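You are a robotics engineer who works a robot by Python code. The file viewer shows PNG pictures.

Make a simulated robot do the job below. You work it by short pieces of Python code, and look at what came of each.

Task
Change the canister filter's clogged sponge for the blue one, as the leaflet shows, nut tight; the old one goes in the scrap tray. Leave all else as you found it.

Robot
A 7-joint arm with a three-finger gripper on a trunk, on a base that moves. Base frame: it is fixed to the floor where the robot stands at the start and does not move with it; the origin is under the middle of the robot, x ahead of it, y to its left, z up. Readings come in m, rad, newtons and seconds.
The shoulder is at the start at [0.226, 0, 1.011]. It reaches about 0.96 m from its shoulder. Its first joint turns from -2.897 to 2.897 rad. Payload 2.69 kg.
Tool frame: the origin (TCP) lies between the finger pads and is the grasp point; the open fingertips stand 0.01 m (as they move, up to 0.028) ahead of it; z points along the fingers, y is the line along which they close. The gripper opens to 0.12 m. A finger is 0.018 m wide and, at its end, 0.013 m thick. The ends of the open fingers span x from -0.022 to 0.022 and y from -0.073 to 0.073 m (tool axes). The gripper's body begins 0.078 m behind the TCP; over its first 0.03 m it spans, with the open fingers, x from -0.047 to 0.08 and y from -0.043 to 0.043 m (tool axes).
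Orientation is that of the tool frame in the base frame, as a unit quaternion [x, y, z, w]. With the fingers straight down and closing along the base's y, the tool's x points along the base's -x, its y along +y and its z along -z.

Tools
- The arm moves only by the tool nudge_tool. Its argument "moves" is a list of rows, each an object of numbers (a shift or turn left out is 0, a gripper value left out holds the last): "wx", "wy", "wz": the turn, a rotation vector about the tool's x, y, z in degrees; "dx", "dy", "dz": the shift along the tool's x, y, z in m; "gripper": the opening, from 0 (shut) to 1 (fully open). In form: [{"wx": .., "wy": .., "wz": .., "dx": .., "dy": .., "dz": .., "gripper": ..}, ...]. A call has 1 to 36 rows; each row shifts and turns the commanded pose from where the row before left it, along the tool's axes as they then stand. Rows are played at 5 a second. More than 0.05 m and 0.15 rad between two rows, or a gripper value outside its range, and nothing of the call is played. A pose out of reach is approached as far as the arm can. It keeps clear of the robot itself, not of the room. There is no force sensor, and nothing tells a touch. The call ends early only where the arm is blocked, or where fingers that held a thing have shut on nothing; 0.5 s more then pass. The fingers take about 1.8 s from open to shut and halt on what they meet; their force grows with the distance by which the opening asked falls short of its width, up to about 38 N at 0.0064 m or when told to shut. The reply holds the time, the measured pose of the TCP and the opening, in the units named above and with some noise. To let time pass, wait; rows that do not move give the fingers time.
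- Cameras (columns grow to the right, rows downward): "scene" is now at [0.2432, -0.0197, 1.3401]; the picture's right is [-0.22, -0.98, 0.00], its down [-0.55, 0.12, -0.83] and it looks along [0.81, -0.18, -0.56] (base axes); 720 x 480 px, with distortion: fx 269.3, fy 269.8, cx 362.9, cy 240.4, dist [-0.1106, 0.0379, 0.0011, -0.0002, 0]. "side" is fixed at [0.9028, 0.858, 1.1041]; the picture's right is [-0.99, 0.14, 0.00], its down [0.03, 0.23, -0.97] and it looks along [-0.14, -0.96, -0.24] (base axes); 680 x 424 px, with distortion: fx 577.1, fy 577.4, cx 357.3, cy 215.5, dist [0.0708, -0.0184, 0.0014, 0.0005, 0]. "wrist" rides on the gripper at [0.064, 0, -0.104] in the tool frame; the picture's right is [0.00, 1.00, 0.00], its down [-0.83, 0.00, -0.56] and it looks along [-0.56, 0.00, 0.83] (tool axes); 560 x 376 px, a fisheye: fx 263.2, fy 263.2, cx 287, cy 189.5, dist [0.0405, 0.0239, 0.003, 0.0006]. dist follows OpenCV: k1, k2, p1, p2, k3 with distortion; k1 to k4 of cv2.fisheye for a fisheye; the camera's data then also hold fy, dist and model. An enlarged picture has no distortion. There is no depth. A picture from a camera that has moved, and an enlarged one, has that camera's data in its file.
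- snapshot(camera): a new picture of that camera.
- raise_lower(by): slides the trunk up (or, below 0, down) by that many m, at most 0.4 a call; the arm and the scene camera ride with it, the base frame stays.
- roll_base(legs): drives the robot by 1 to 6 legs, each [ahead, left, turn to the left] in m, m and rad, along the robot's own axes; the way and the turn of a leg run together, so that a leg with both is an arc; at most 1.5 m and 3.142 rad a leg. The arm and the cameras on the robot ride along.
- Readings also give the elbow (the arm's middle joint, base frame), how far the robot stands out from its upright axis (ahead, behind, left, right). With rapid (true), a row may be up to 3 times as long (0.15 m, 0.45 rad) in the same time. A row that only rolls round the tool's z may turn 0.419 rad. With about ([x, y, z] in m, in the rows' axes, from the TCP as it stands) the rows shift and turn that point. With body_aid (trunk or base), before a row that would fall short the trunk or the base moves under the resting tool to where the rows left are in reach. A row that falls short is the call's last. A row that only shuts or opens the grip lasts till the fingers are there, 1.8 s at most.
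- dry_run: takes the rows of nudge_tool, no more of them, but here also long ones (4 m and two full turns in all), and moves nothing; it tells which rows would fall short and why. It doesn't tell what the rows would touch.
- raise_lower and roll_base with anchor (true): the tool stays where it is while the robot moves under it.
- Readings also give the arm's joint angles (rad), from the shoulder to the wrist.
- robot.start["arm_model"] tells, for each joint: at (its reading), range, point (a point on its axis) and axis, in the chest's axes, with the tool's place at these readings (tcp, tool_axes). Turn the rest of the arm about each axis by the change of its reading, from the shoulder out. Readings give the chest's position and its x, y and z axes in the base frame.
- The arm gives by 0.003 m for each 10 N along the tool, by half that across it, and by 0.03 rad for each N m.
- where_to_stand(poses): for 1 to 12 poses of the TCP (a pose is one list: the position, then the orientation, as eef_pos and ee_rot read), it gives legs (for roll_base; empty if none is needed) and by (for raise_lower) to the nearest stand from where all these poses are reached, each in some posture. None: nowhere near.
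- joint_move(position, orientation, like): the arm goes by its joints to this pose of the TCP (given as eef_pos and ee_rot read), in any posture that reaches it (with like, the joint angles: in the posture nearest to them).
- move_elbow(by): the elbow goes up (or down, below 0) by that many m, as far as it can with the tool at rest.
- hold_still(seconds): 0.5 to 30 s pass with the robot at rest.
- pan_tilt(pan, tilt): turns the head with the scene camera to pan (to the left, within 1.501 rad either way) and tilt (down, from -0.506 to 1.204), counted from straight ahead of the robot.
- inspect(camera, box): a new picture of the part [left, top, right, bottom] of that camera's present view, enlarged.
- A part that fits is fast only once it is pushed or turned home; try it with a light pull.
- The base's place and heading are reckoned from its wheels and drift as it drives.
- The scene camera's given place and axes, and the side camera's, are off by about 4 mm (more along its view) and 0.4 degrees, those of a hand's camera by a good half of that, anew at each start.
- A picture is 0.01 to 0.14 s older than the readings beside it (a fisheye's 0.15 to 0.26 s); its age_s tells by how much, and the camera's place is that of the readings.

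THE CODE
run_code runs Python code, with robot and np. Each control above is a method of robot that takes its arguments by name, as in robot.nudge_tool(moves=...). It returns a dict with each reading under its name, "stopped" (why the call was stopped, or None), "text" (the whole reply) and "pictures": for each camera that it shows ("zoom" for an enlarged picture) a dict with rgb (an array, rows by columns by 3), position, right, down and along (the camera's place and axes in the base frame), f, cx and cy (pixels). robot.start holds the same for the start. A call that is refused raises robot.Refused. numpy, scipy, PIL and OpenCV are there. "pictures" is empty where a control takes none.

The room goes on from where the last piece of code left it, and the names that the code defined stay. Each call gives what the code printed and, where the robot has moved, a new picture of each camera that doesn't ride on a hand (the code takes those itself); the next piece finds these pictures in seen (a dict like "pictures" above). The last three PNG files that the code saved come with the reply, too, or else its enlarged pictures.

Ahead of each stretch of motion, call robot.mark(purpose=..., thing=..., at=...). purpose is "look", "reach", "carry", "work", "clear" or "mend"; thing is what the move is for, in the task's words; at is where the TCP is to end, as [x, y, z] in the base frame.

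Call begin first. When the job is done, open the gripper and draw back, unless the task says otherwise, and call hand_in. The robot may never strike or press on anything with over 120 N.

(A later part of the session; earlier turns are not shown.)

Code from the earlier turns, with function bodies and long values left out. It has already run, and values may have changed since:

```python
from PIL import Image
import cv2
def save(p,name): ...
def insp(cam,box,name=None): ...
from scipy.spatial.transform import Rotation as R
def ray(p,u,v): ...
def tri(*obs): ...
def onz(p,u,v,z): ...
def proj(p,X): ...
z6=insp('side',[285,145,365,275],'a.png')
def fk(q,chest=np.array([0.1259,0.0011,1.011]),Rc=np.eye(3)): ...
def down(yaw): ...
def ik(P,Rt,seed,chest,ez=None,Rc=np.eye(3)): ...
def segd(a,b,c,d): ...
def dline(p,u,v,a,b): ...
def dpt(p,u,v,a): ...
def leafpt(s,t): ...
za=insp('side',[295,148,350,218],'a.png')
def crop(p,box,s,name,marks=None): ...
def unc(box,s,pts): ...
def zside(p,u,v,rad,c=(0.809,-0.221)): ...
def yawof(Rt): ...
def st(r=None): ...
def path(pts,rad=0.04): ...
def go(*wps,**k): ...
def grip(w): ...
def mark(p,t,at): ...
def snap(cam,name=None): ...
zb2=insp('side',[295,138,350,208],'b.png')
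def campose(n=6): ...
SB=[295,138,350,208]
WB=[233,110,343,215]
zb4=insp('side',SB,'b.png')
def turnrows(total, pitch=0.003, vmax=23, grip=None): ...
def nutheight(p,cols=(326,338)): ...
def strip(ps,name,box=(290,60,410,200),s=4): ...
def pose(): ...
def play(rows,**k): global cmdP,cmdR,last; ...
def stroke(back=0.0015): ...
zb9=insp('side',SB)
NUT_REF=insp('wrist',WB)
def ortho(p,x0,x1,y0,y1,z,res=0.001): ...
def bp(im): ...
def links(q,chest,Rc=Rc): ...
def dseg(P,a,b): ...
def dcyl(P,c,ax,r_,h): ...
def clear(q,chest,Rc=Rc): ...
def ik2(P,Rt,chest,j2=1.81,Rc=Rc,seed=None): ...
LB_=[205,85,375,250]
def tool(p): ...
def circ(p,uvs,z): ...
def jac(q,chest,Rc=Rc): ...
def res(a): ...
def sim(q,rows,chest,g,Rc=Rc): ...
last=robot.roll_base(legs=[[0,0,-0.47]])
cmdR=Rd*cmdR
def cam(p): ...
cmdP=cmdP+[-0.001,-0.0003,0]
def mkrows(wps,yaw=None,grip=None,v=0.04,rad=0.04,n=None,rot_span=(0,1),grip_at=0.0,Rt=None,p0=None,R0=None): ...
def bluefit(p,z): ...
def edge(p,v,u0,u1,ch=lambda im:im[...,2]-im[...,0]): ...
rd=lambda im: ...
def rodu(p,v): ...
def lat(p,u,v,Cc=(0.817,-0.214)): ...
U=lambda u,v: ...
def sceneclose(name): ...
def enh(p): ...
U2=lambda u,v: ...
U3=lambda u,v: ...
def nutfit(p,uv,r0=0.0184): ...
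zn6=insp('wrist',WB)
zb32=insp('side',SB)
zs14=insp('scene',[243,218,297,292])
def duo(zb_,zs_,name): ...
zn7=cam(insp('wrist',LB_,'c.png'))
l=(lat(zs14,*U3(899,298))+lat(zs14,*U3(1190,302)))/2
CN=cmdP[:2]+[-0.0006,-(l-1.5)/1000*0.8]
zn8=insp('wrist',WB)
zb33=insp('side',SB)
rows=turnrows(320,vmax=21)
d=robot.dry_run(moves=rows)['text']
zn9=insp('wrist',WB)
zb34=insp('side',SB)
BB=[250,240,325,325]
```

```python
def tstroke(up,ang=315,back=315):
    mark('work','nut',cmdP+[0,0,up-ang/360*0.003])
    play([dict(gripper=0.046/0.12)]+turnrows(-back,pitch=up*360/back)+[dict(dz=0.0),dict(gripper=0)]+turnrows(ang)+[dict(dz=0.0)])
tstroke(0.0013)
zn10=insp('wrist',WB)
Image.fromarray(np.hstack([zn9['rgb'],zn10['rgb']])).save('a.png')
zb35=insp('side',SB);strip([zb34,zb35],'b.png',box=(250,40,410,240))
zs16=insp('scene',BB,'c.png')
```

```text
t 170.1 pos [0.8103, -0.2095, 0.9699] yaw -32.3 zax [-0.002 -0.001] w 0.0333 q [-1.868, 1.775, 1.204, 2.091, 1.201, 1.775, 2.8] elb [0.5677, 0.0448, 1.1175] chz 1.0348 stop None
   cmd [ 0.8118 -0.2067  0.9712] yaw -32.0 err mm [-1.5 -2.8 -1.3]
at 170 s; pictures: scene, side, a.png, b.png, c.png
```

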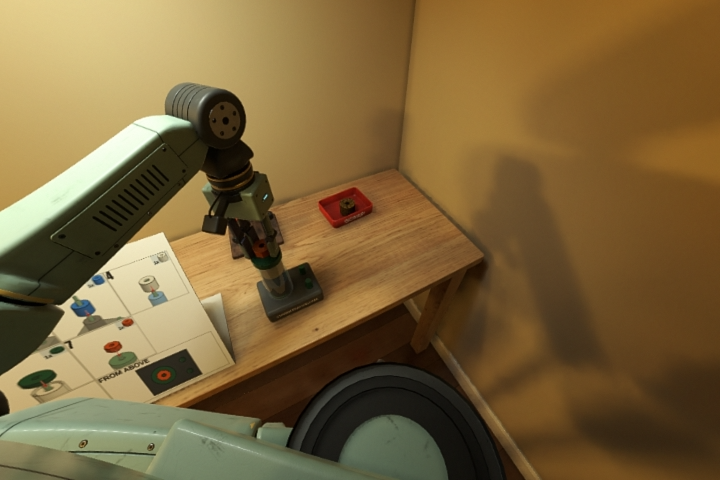

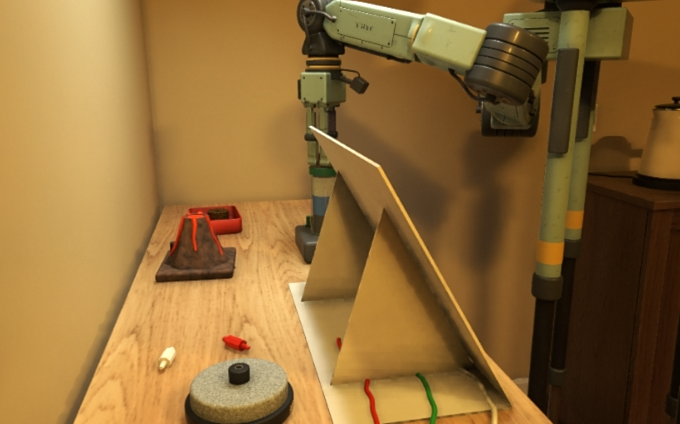

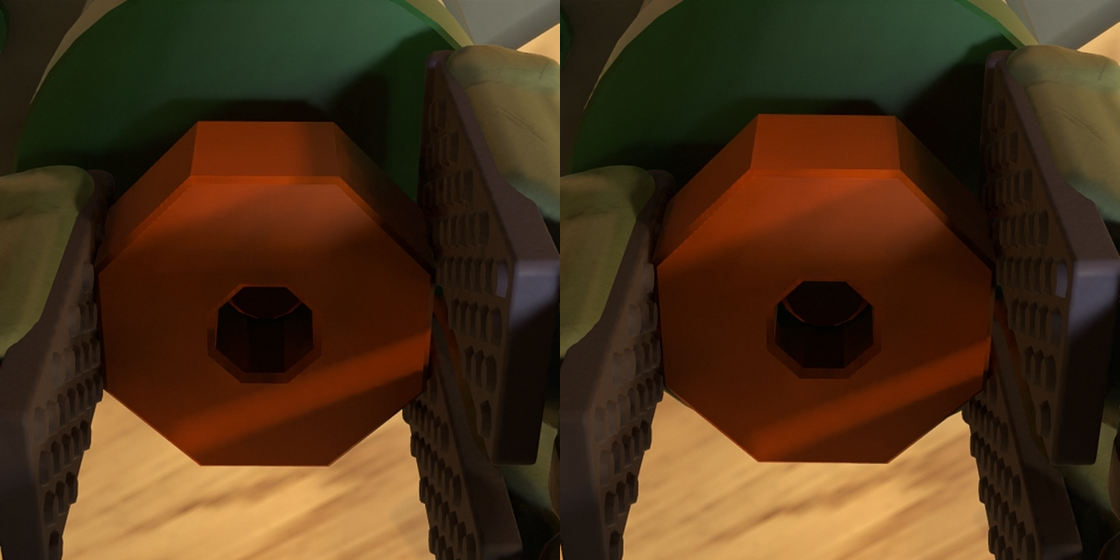

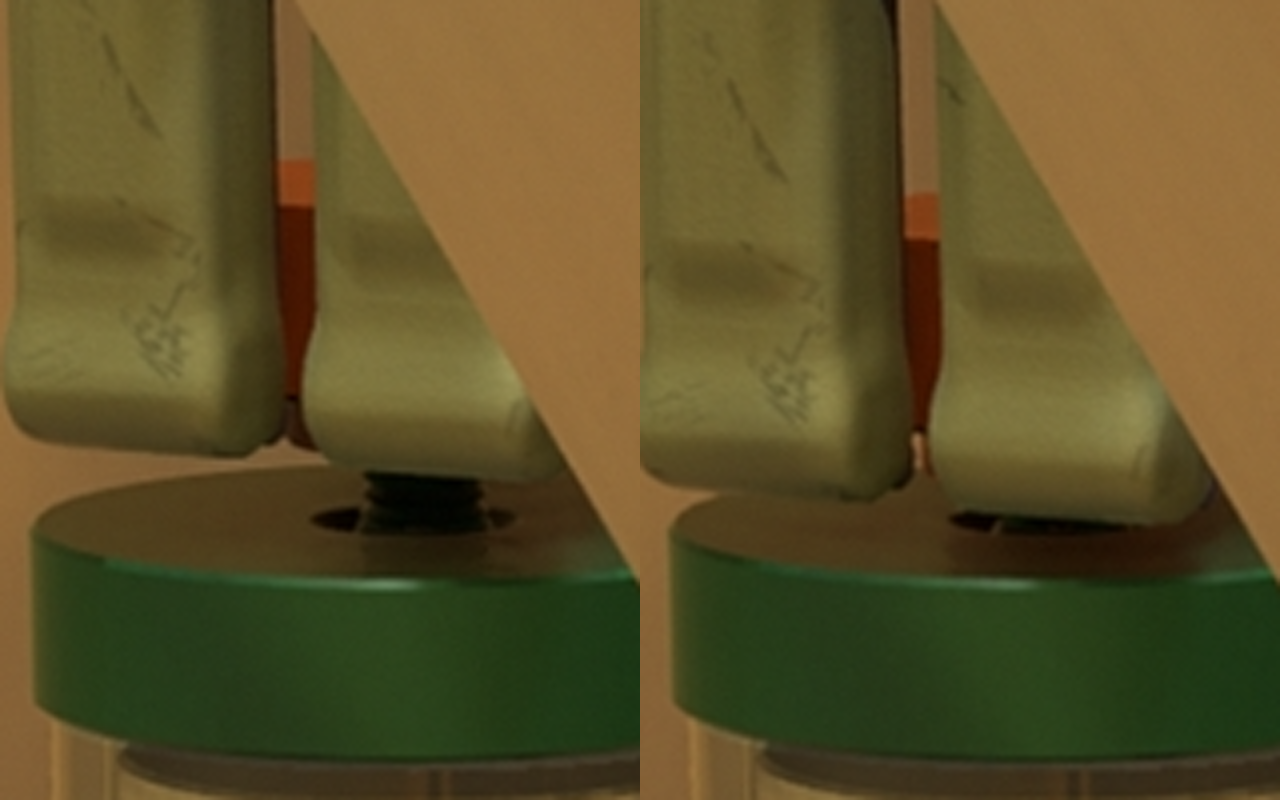

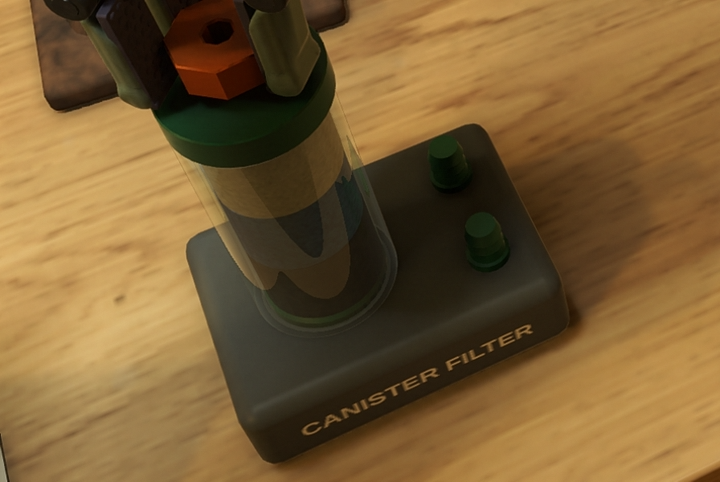

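```python
tstroke(0.001)
zn11=insp('wrist',WB)
Image.fromarray(np.hstack([zn10['rgb'],zn11['rgb']])).save('a.png')
zb36=insp('side',SB);strip([zb35,zb36,zb2],'b.png',box=(250,40,410,240))
zs17=insp('scene',BB,'c.png')
```

```text
t 178.2 pos [0.8113, -0.2099, 0.9686] yaw -31.9 zax [0. 0.] w 0.0333 q [-1.871, 1.778, 1.21, 2.094, 1.204, 1.768, 2.794] elb [0.5669, 0.0481, 1.1216] chz 1.035 stop None
   cmd [ 0.8118 -0.2067  0.9696] yaw -32.0 err mm [-0.5 -3.2 -1. ]
at 178 s; pictures: scene, side, a.png, b.png, c.png
```

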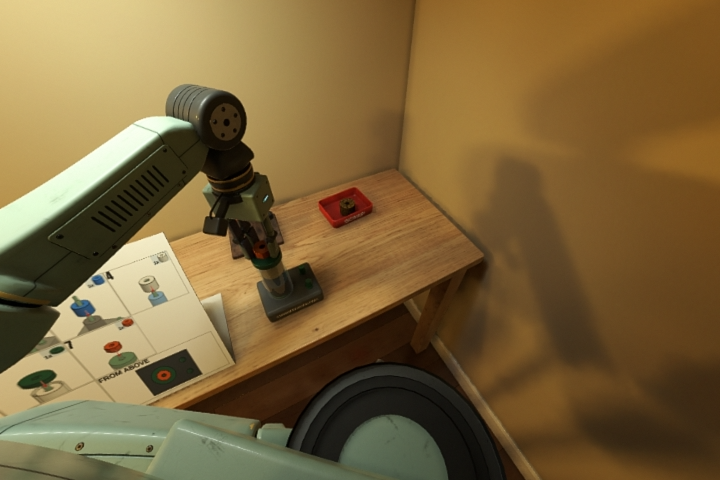

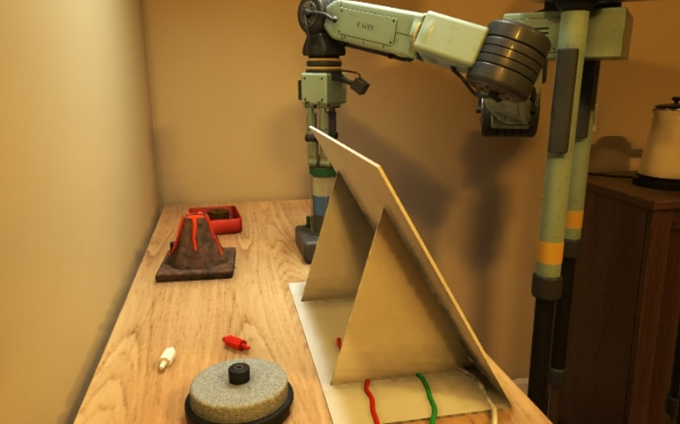

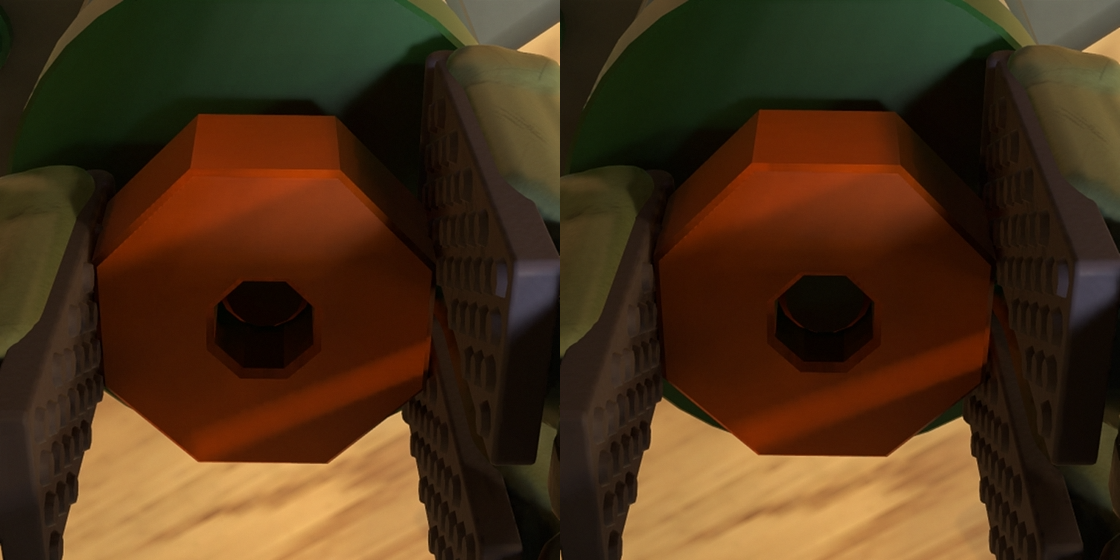

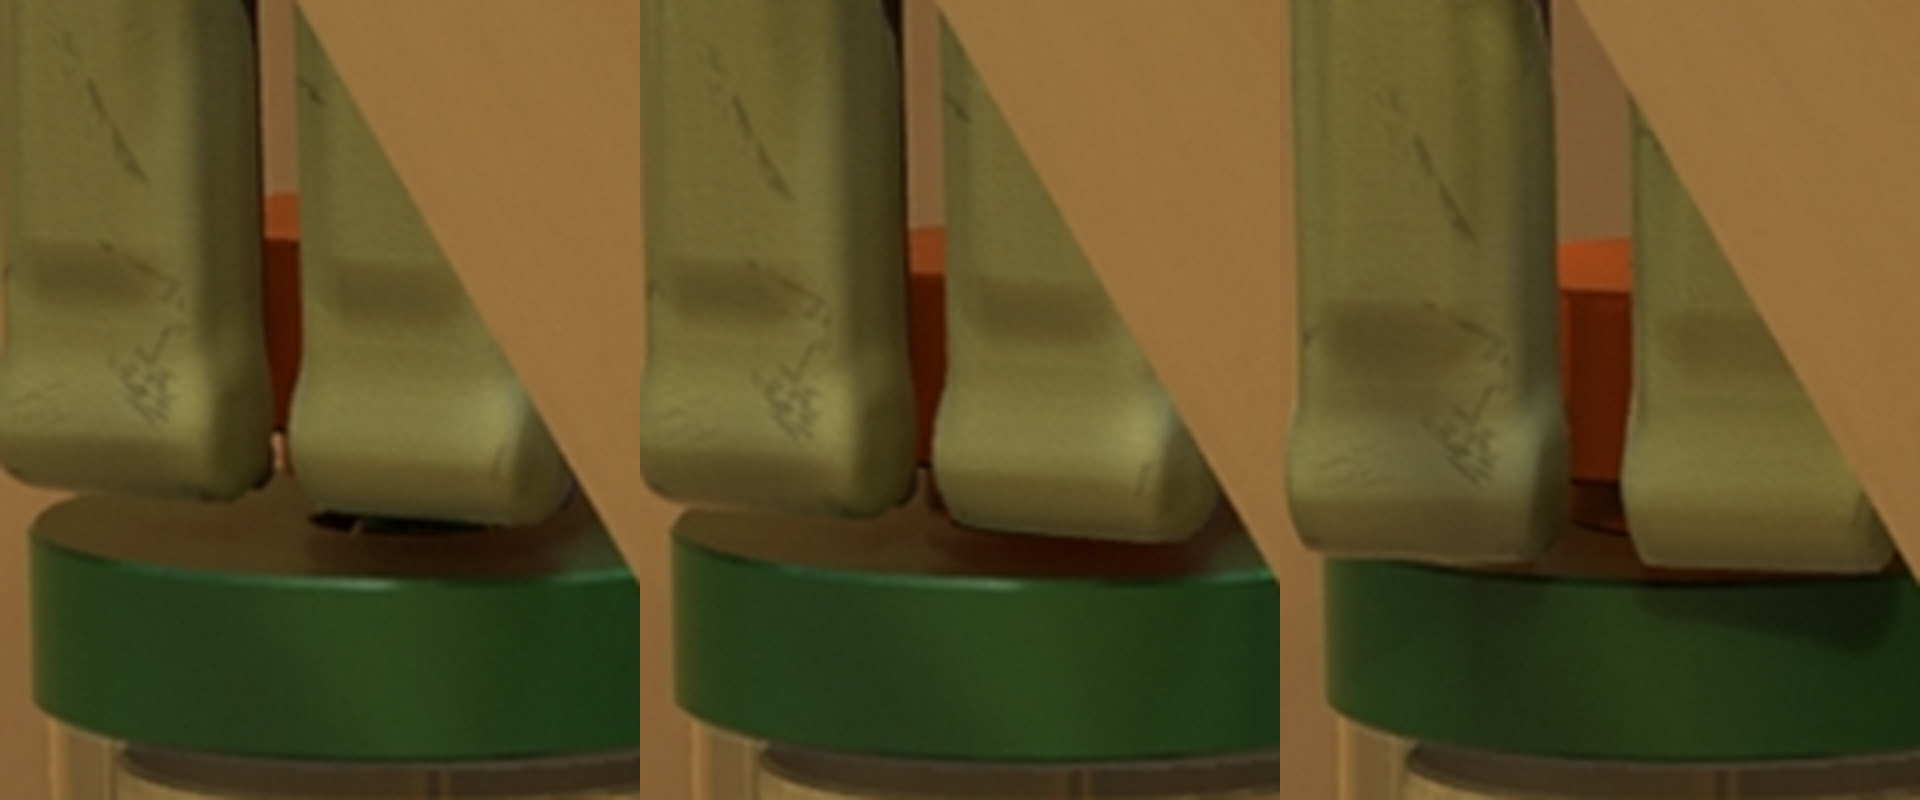

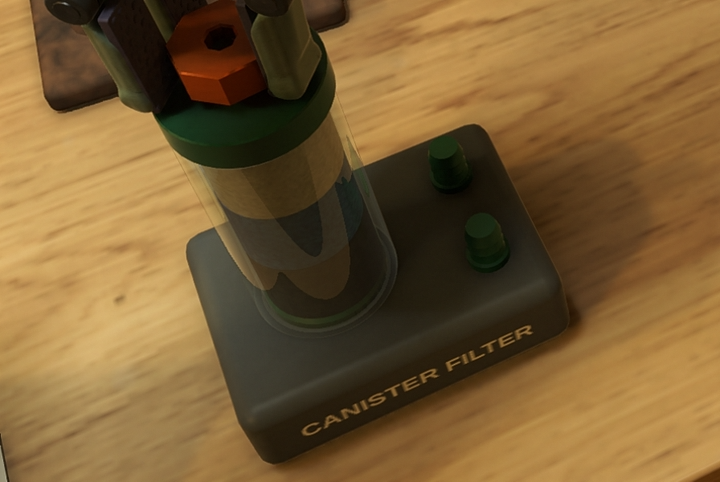

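```python
tstroke(0.0002,ang=110,back=225)
def shift(a,b,box):
    l,t,r_,bt=box
    A=a['rgb'].astype(np.float32).mean(2);B=b['rgb'].astype(np.float32).mean(2)
    m=cv2.matchTemplate(B[t-25:bt+25,l-25:r_+25],A[t:bt,l:r_],cv2.TM_CCOEFF_NORMED);_,mx,_,(x,y)=cv2.minMaxLoc(m)
    sx=(m[y,x-1]-m[y,x+1])/(2*(m[y,x-1]-2*m[y,x]+m[y,x+1]));sy=(m[y-1,x]-m[y+1,x])/(2*(m[y-1,x]-2*m[y,x]+m[y+1,x]))
    return np.array([x-25+sx,y-25+sy,mx]).round(2)
def check():
    global zs_,zb_,zn_
    zs_=insp('scene',BB);zb_=insp('side',SB);zn_=insp('wrist',WB)
    s1,s2=shift(zs17,zs_,(455,318,540,372)),shift(zs17,zs_,(298,385,400,440))
    lag=(yawof(R.from_quat(last['ee_rot']))-yawof(cmdR)+180)%360-180
    print('   base px',s1,s2,'lag %.2f'%lag,'w',last['gripper_width']);return np.hypot(*s1[:2]),lag
check()
zaa=dict(rgb=np.roll(za['rgb'],61,0))
strip([zaa,zb4,zb_],'b.png',box=(270,70,410,200));Image.fromarray(np.hstack([zn11['rgb'],zn_['rgb']])).save('a.png');save(zs_,'c.png')
zb37=zb_;zn12=zn_
```

```text
t 183.8 pos [0.81, -0.2103, 0.9681] yaw 82.6 zax [-0.002 -0.001] w 0.0333 q [-1.881, 1.81, 1.227, 2.093, 1.185, 1.737, 0.81] elb [0.5611, 0.0441, 1.1287] chz 1.0346 stop None
   cmd [ 0.8118 -0.2067  0.9689] yaw 83.0 err mm [-1.8 -3.6 -0.8]
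   base px [-0.93 -0.14  0.98] [-0.86 -0.16  0.98] lag -0.38 w 0.0333
at 184 s; pictures: scene, side, b.png, a.png, c.png
```

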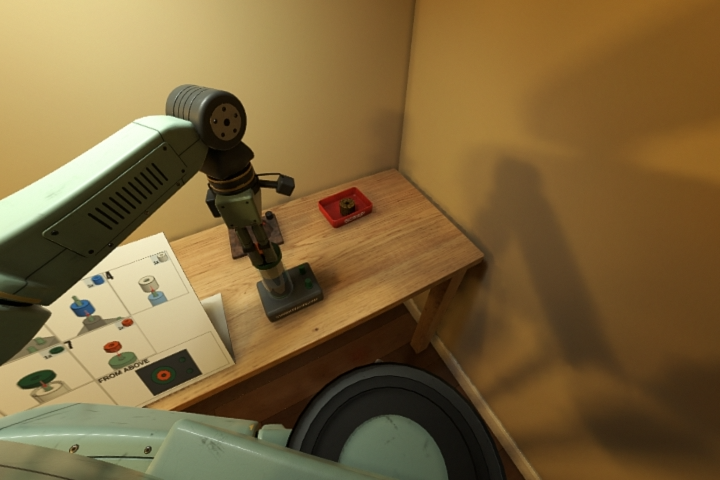

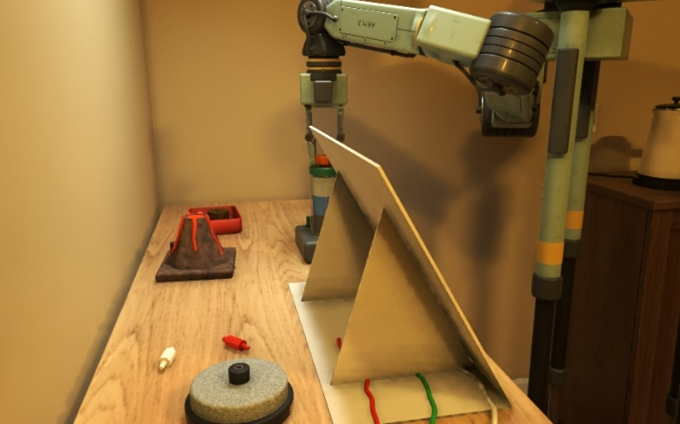

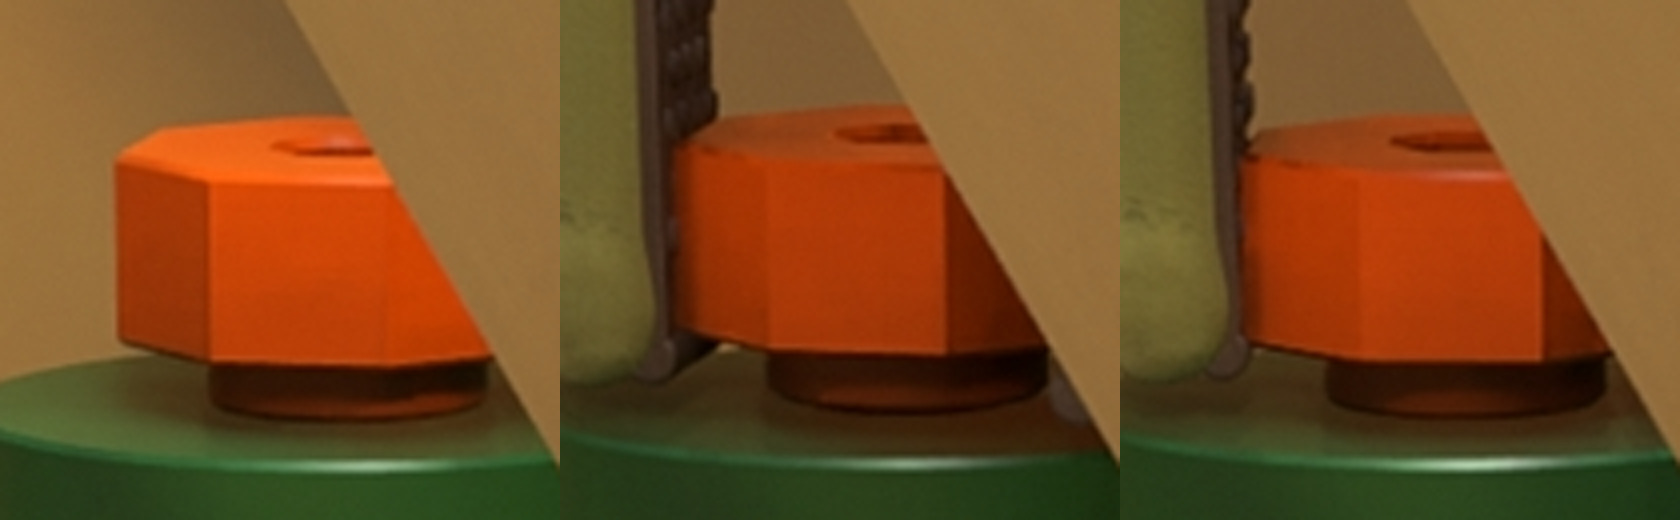

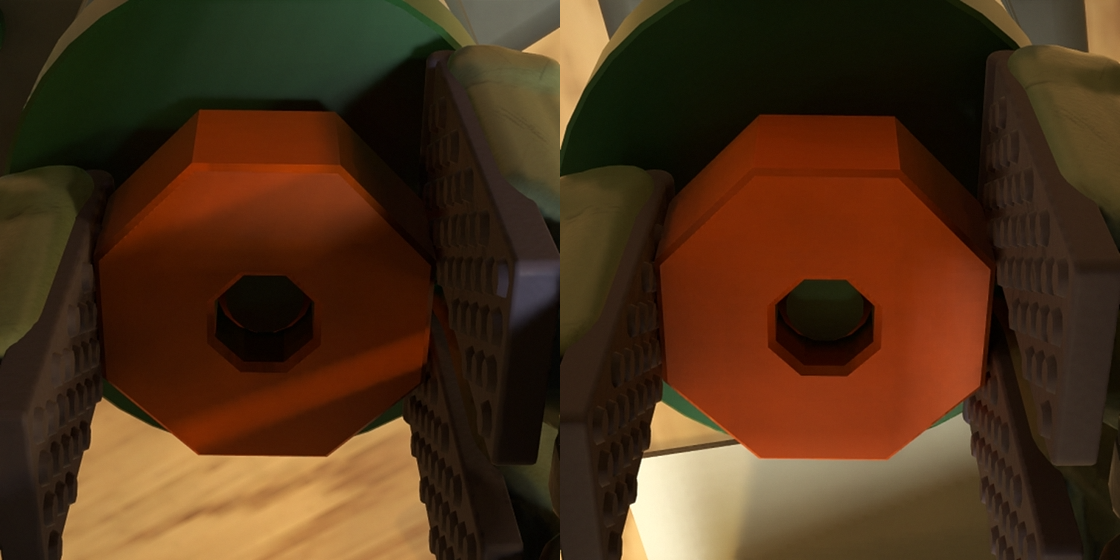

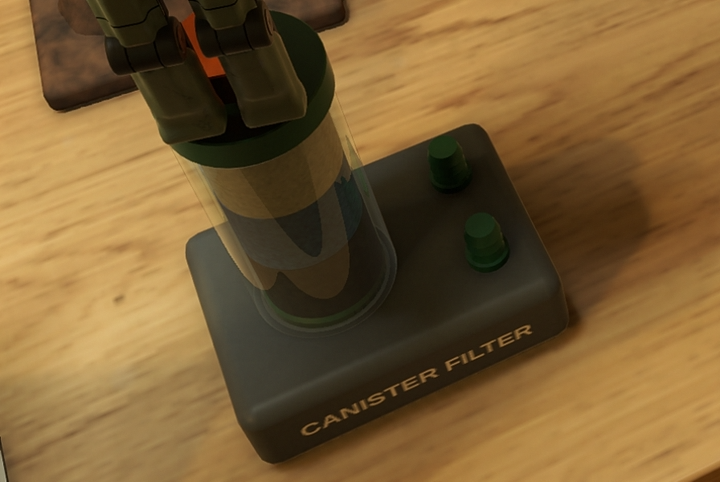

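```python
mark('work','nut',cmdP-[0,0,0.0004])
tot=0
for a in (18,10,10,10,10):
    play([dict(wz=a/2,dz=a/2/360*0.003)]*2);tot+=a
    s,lag=check()
    if s>3 or lag>0.7 or last['gripper_width']>0.0338: break
print(tot)
strip([zaa,zb37,zb_],'b.png',box=(270,70,410,200));Image.fromarray(np.hstack([zn12['rgb'],zn_['rgb']])).save('a.png');save(zs_,'c.png')
```

```text
t 184.5 pos [0.8098, -0.2102, 0.9679] yaw 65.1 zax [-0.003 -0.002] w 0.0333 q [-1.888, 1.827, 1.236, 2.093, 1.175, 1.723, 1.122] elb [0.5626, 0.0411, 1.1366] chz 1.0335 stop None
   cmd [ 0.8118 -0.2067  0.9687] yaw 65.0 err mm [-2.  -3.5 -0.8]
   base px [-1.03 -1.05  1.  ] [-1.11 -1.06  0.99] lag 0.09 w 0.0333
t 185.2 pos [0.8097, -0.2101, 0.9679] yaw 55.2 zax [-0.003 -0.004] w 0.0333 q [-1.878, 1.799, 1.222, 2.093, 1.189, 1.747, 1.285] elb [0.566, 0.0437, 1.1266] chz 1.0336 stop None
   cmd [ 0.8118 -0.2067  0.9686] yaw 55.0 err mm [-2.1 -3.4 -0.7]
   base px [-0.67 -0.82  0.99] [-0.91 -0.9   0.99] lag 0.18 w 0.0333
t 185.9 pos [0.8098, -0.2098, 0.9678] yaw 45.9 zax [-0.005 -0.004] w 0.0333 q [-1.89, 1.831, 1.243, 2.093, 1.171, 1.714, 1.463] elb [0.5606, 0.0466, 1.1378] chz 1.0354 stop None
   cmd [ 0.8118 -0.2067  0.9685] yaw 45.0 err mm [-2.  -3.1 -0.7]
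   base px [-0.63  1.    0.97] [-0.64  0.79  0.96] lag 0.90 w 0.0333
38
at 186 s; pictures: scene, side, b.png, a.png, c.png
```

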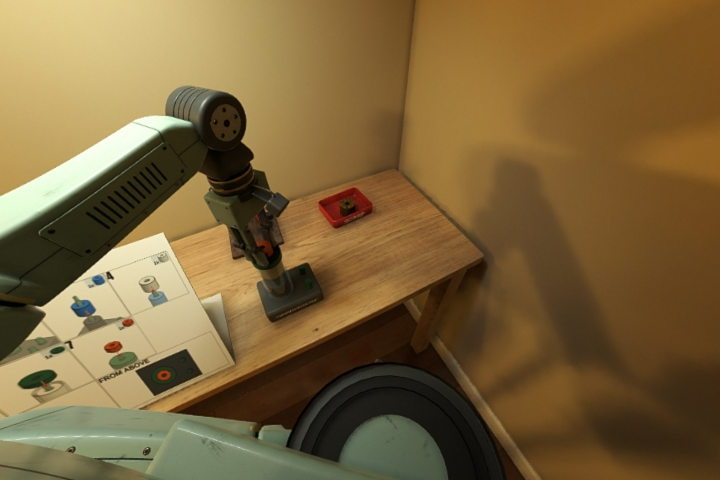

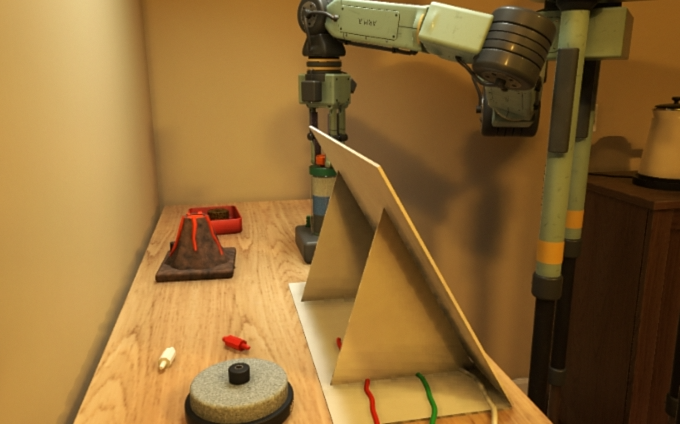

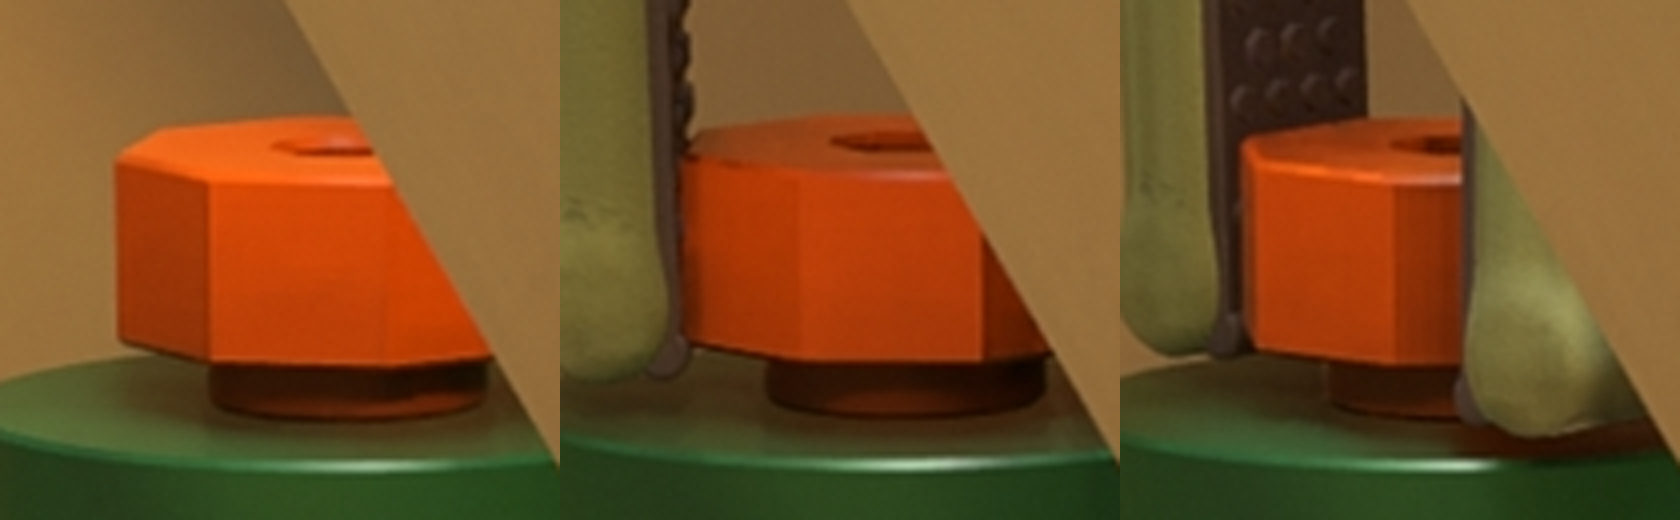

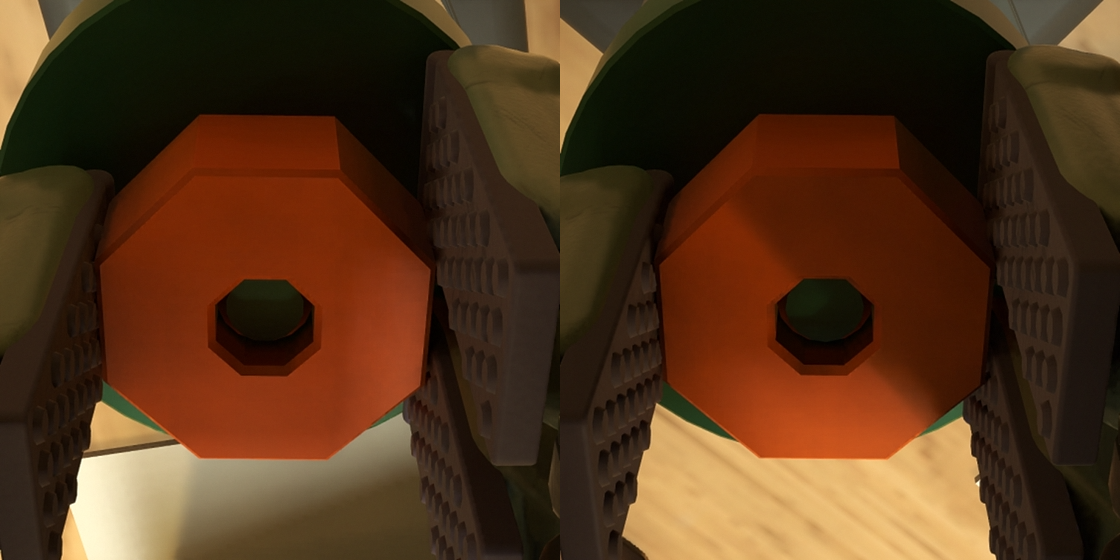

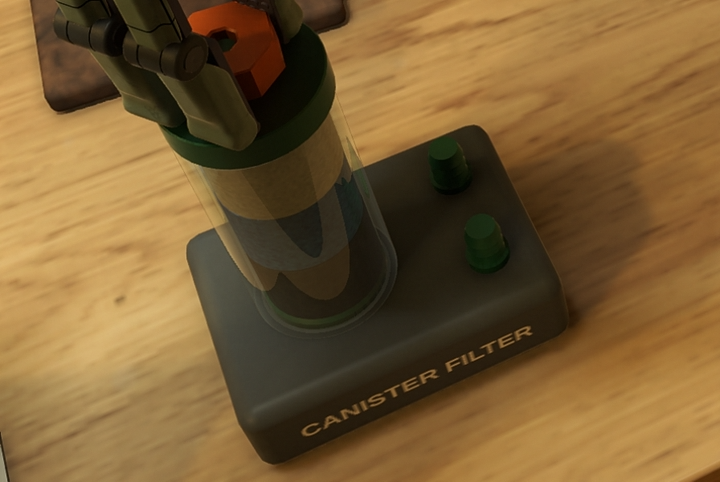

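```python
zb38=zb_;zn13=zn_
play([dict(wz=3.0)]*2)
check()
strip([zaa,zb38,zb_],'b.png',box=(270,70,410,200));Image.fromarray(np.hstack([zn13['rgb'],zn_['rgb']])).save('a.png');save(zs_,'c.png')
```

```text
t 186.6 pos [0.812, -0.2081, 0.9687] yaw 40.0 zax [-0.003 -0.003] w 0.0333 q [-1.885, 1.815, 1.234, 2.093, 1.183, 1.728, 1.557] elb [0.5641, 0.0428, 1.1321] chz 1.0339 stop None
   cmd [ 0.8118 -0.2067  0.9685] yaw 39.0 err mm [ 0.2 -1.4  0.2]
   base px [-5.61  5.16  0.84] [-8.   -0.33  0.8 ] lag 0.99 w 0.0333
at 187 s; pictures: scene, side, b.png, a.png, c.png
```

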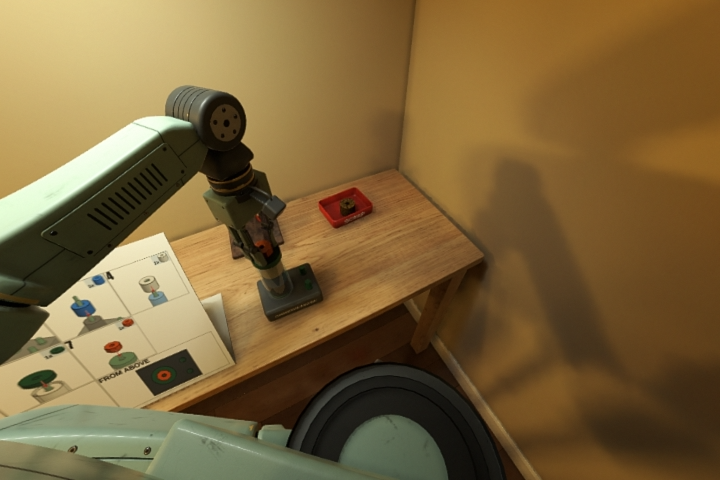

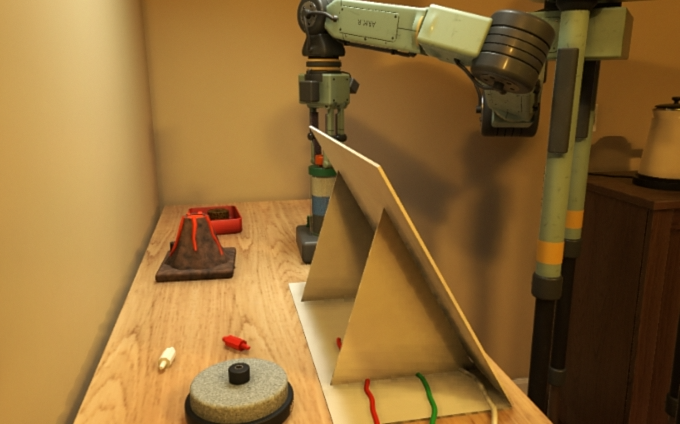

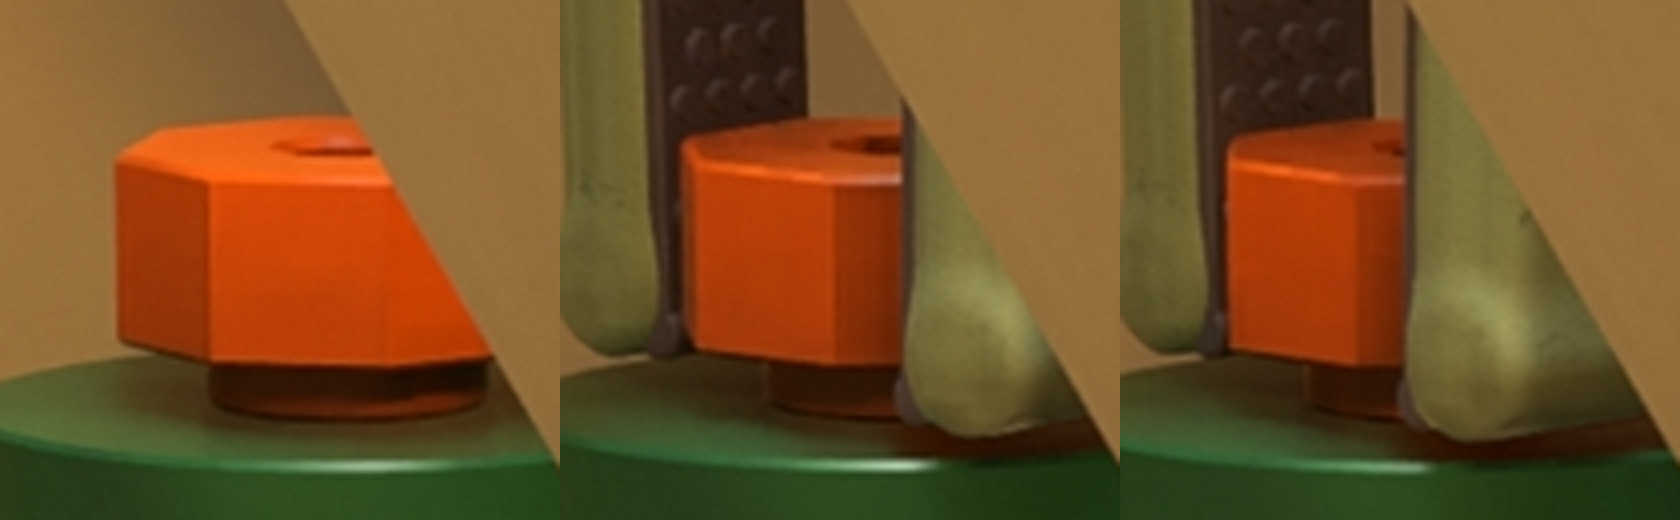

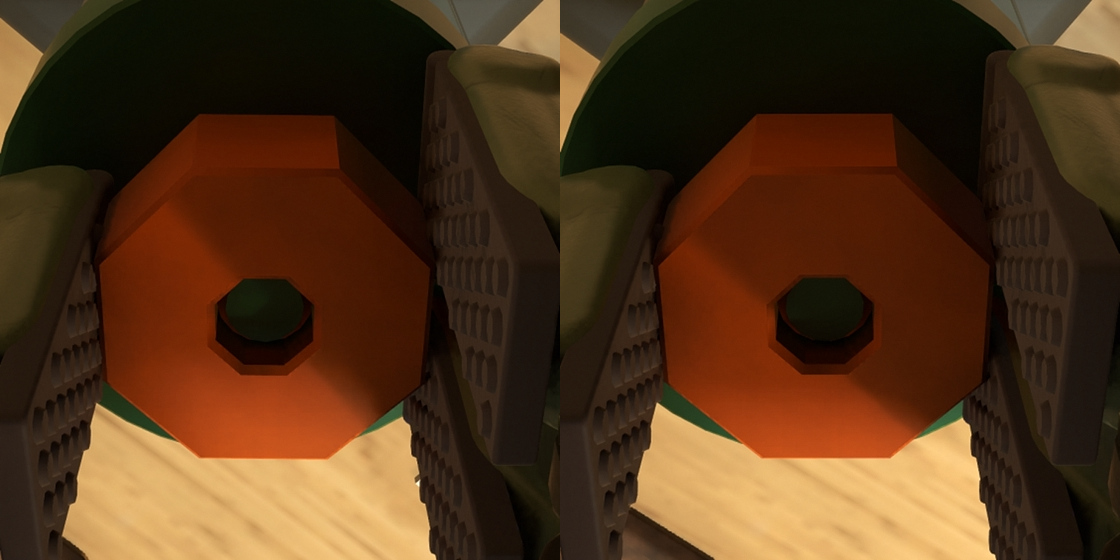

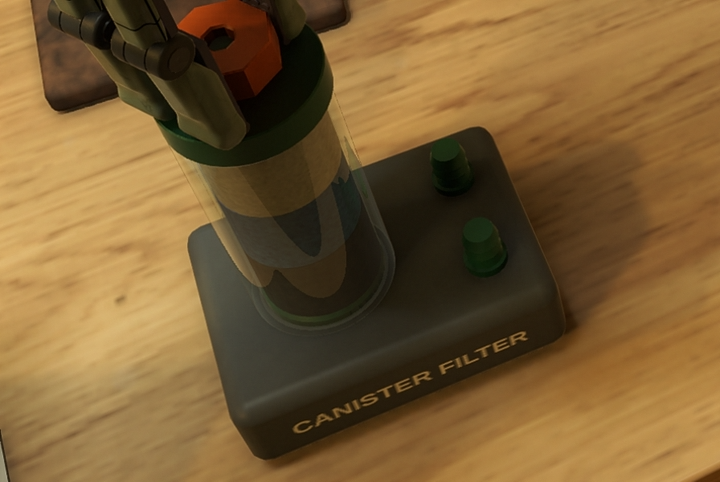

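```python
END=[0.77,-0.25,1.075]
mark('clear','nut',END)
rows=mkrows([[*cmdP[:2],1.04],END],rad=0.035,v=0.02,grip=0.12,grip_at=0.15)
d=robot.dry_run(moves=rows)['text'];print(d);assert d.startswith('every')
play([dict(gripper=0.056/0.12)]+rows)
zf1=insp('side',[285,145,365,275]);strip([z6,zf1],'a.png',box=(230,20,400,400),s=3)
zf2=insp('scene',[215,180,385,330],'b.png')
zf3=insp('side',[295,148,350,218]);strip([za,zf3],'c.png',box=(250,20,420,200),s=4)
```

```text
every row is in reach
t 189.1 pos [0.7692, -0.2521, 1.0727] yaw 39.2 zax [ 0.002 -0.006] w 0.12 q [-1.829, 1.927, 0.979, 2.04, 0.955, 1.878, 1.433] elb [0.5691, 0.0226, 1.1792] chz 1.0334 stop None
   cmd [ 0.77  -0.25   1.075] yaw 39.0 err mm [-0.8 -2.1 -2.3]
at 189 s; pictures: scene, side, a.png, b.png, c.png
```

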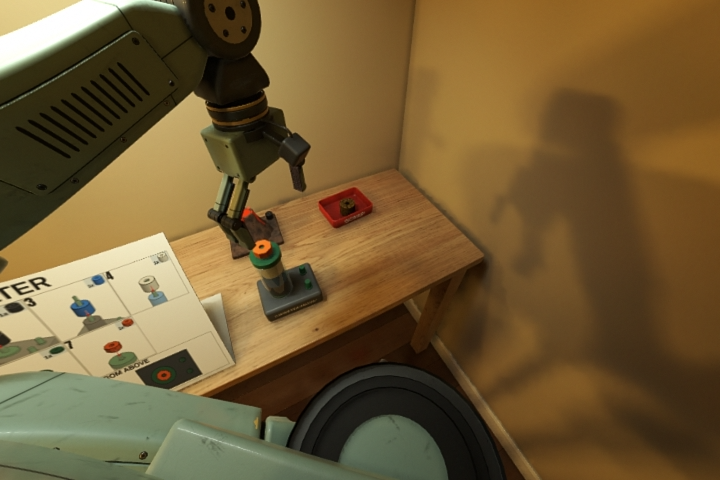

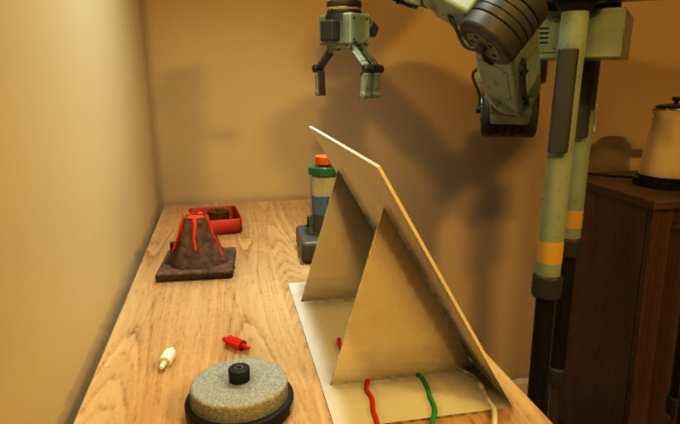

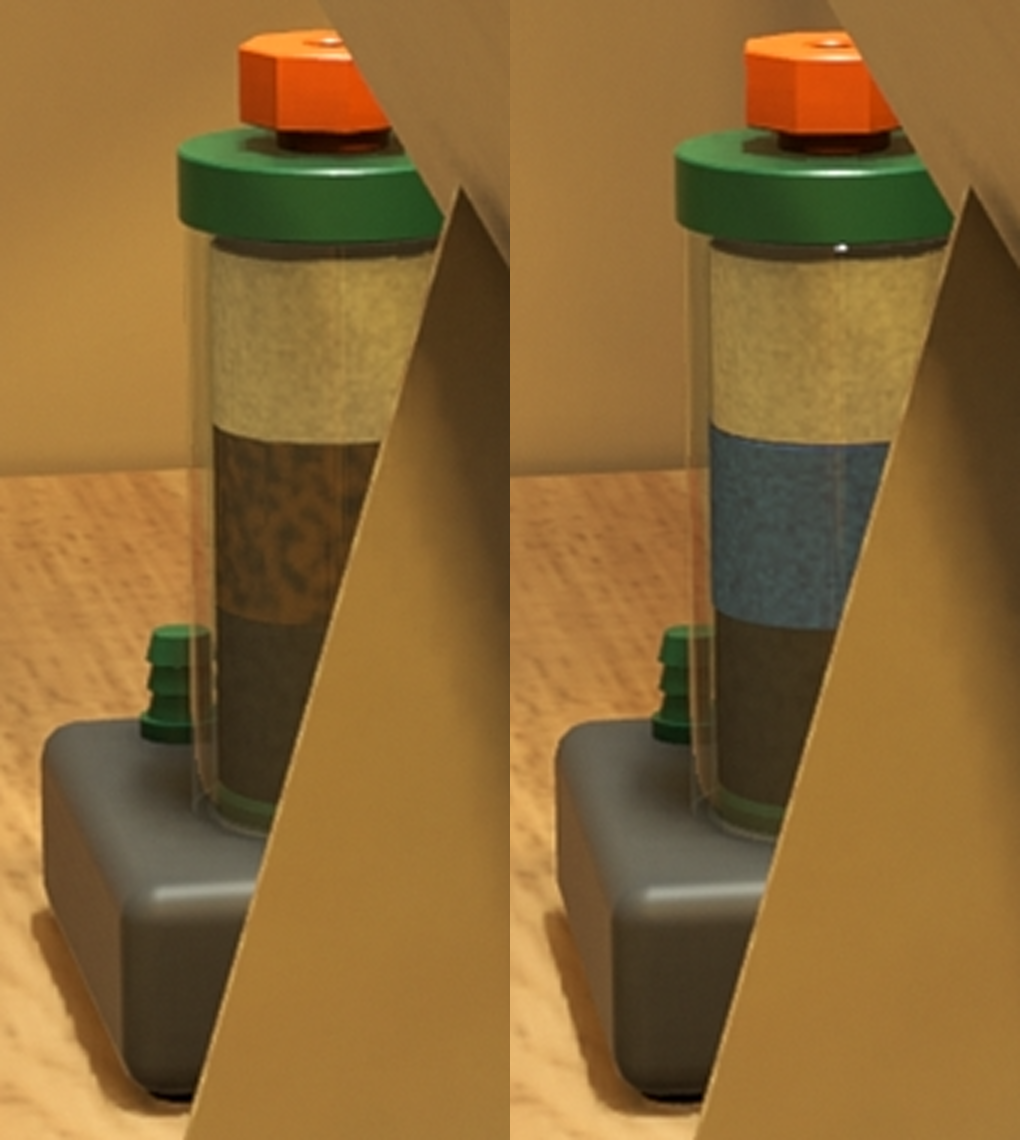

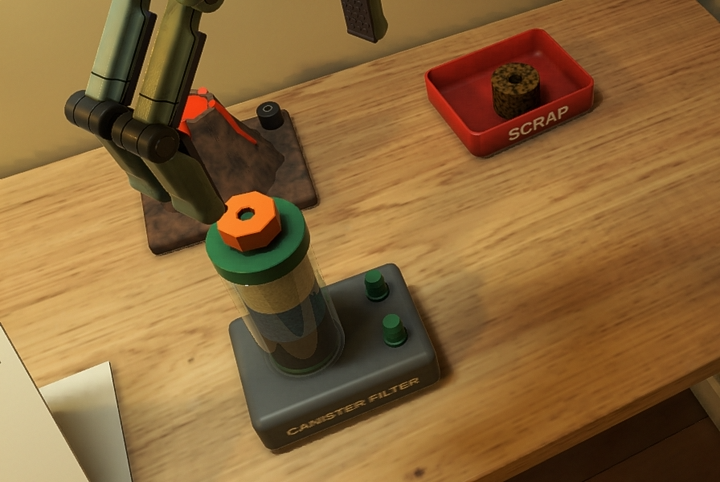

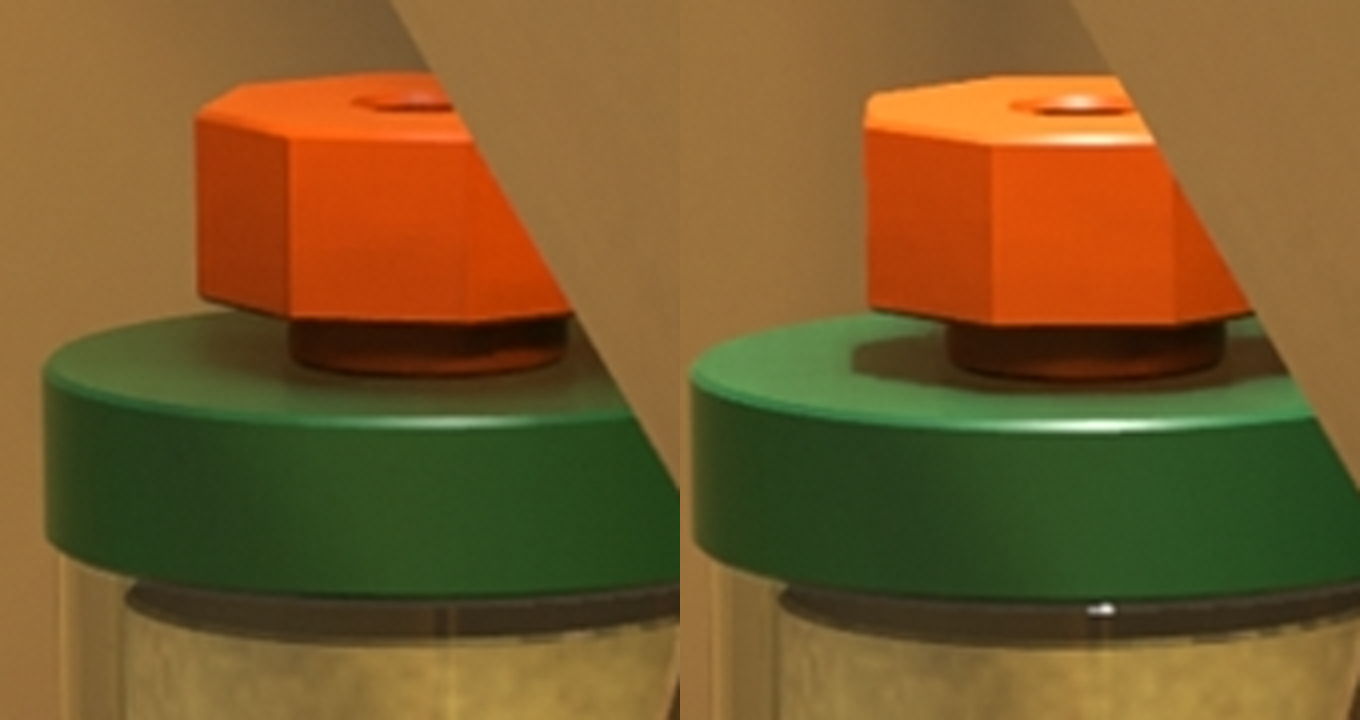

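Request:
hand_in()

```text
Handed in.
```

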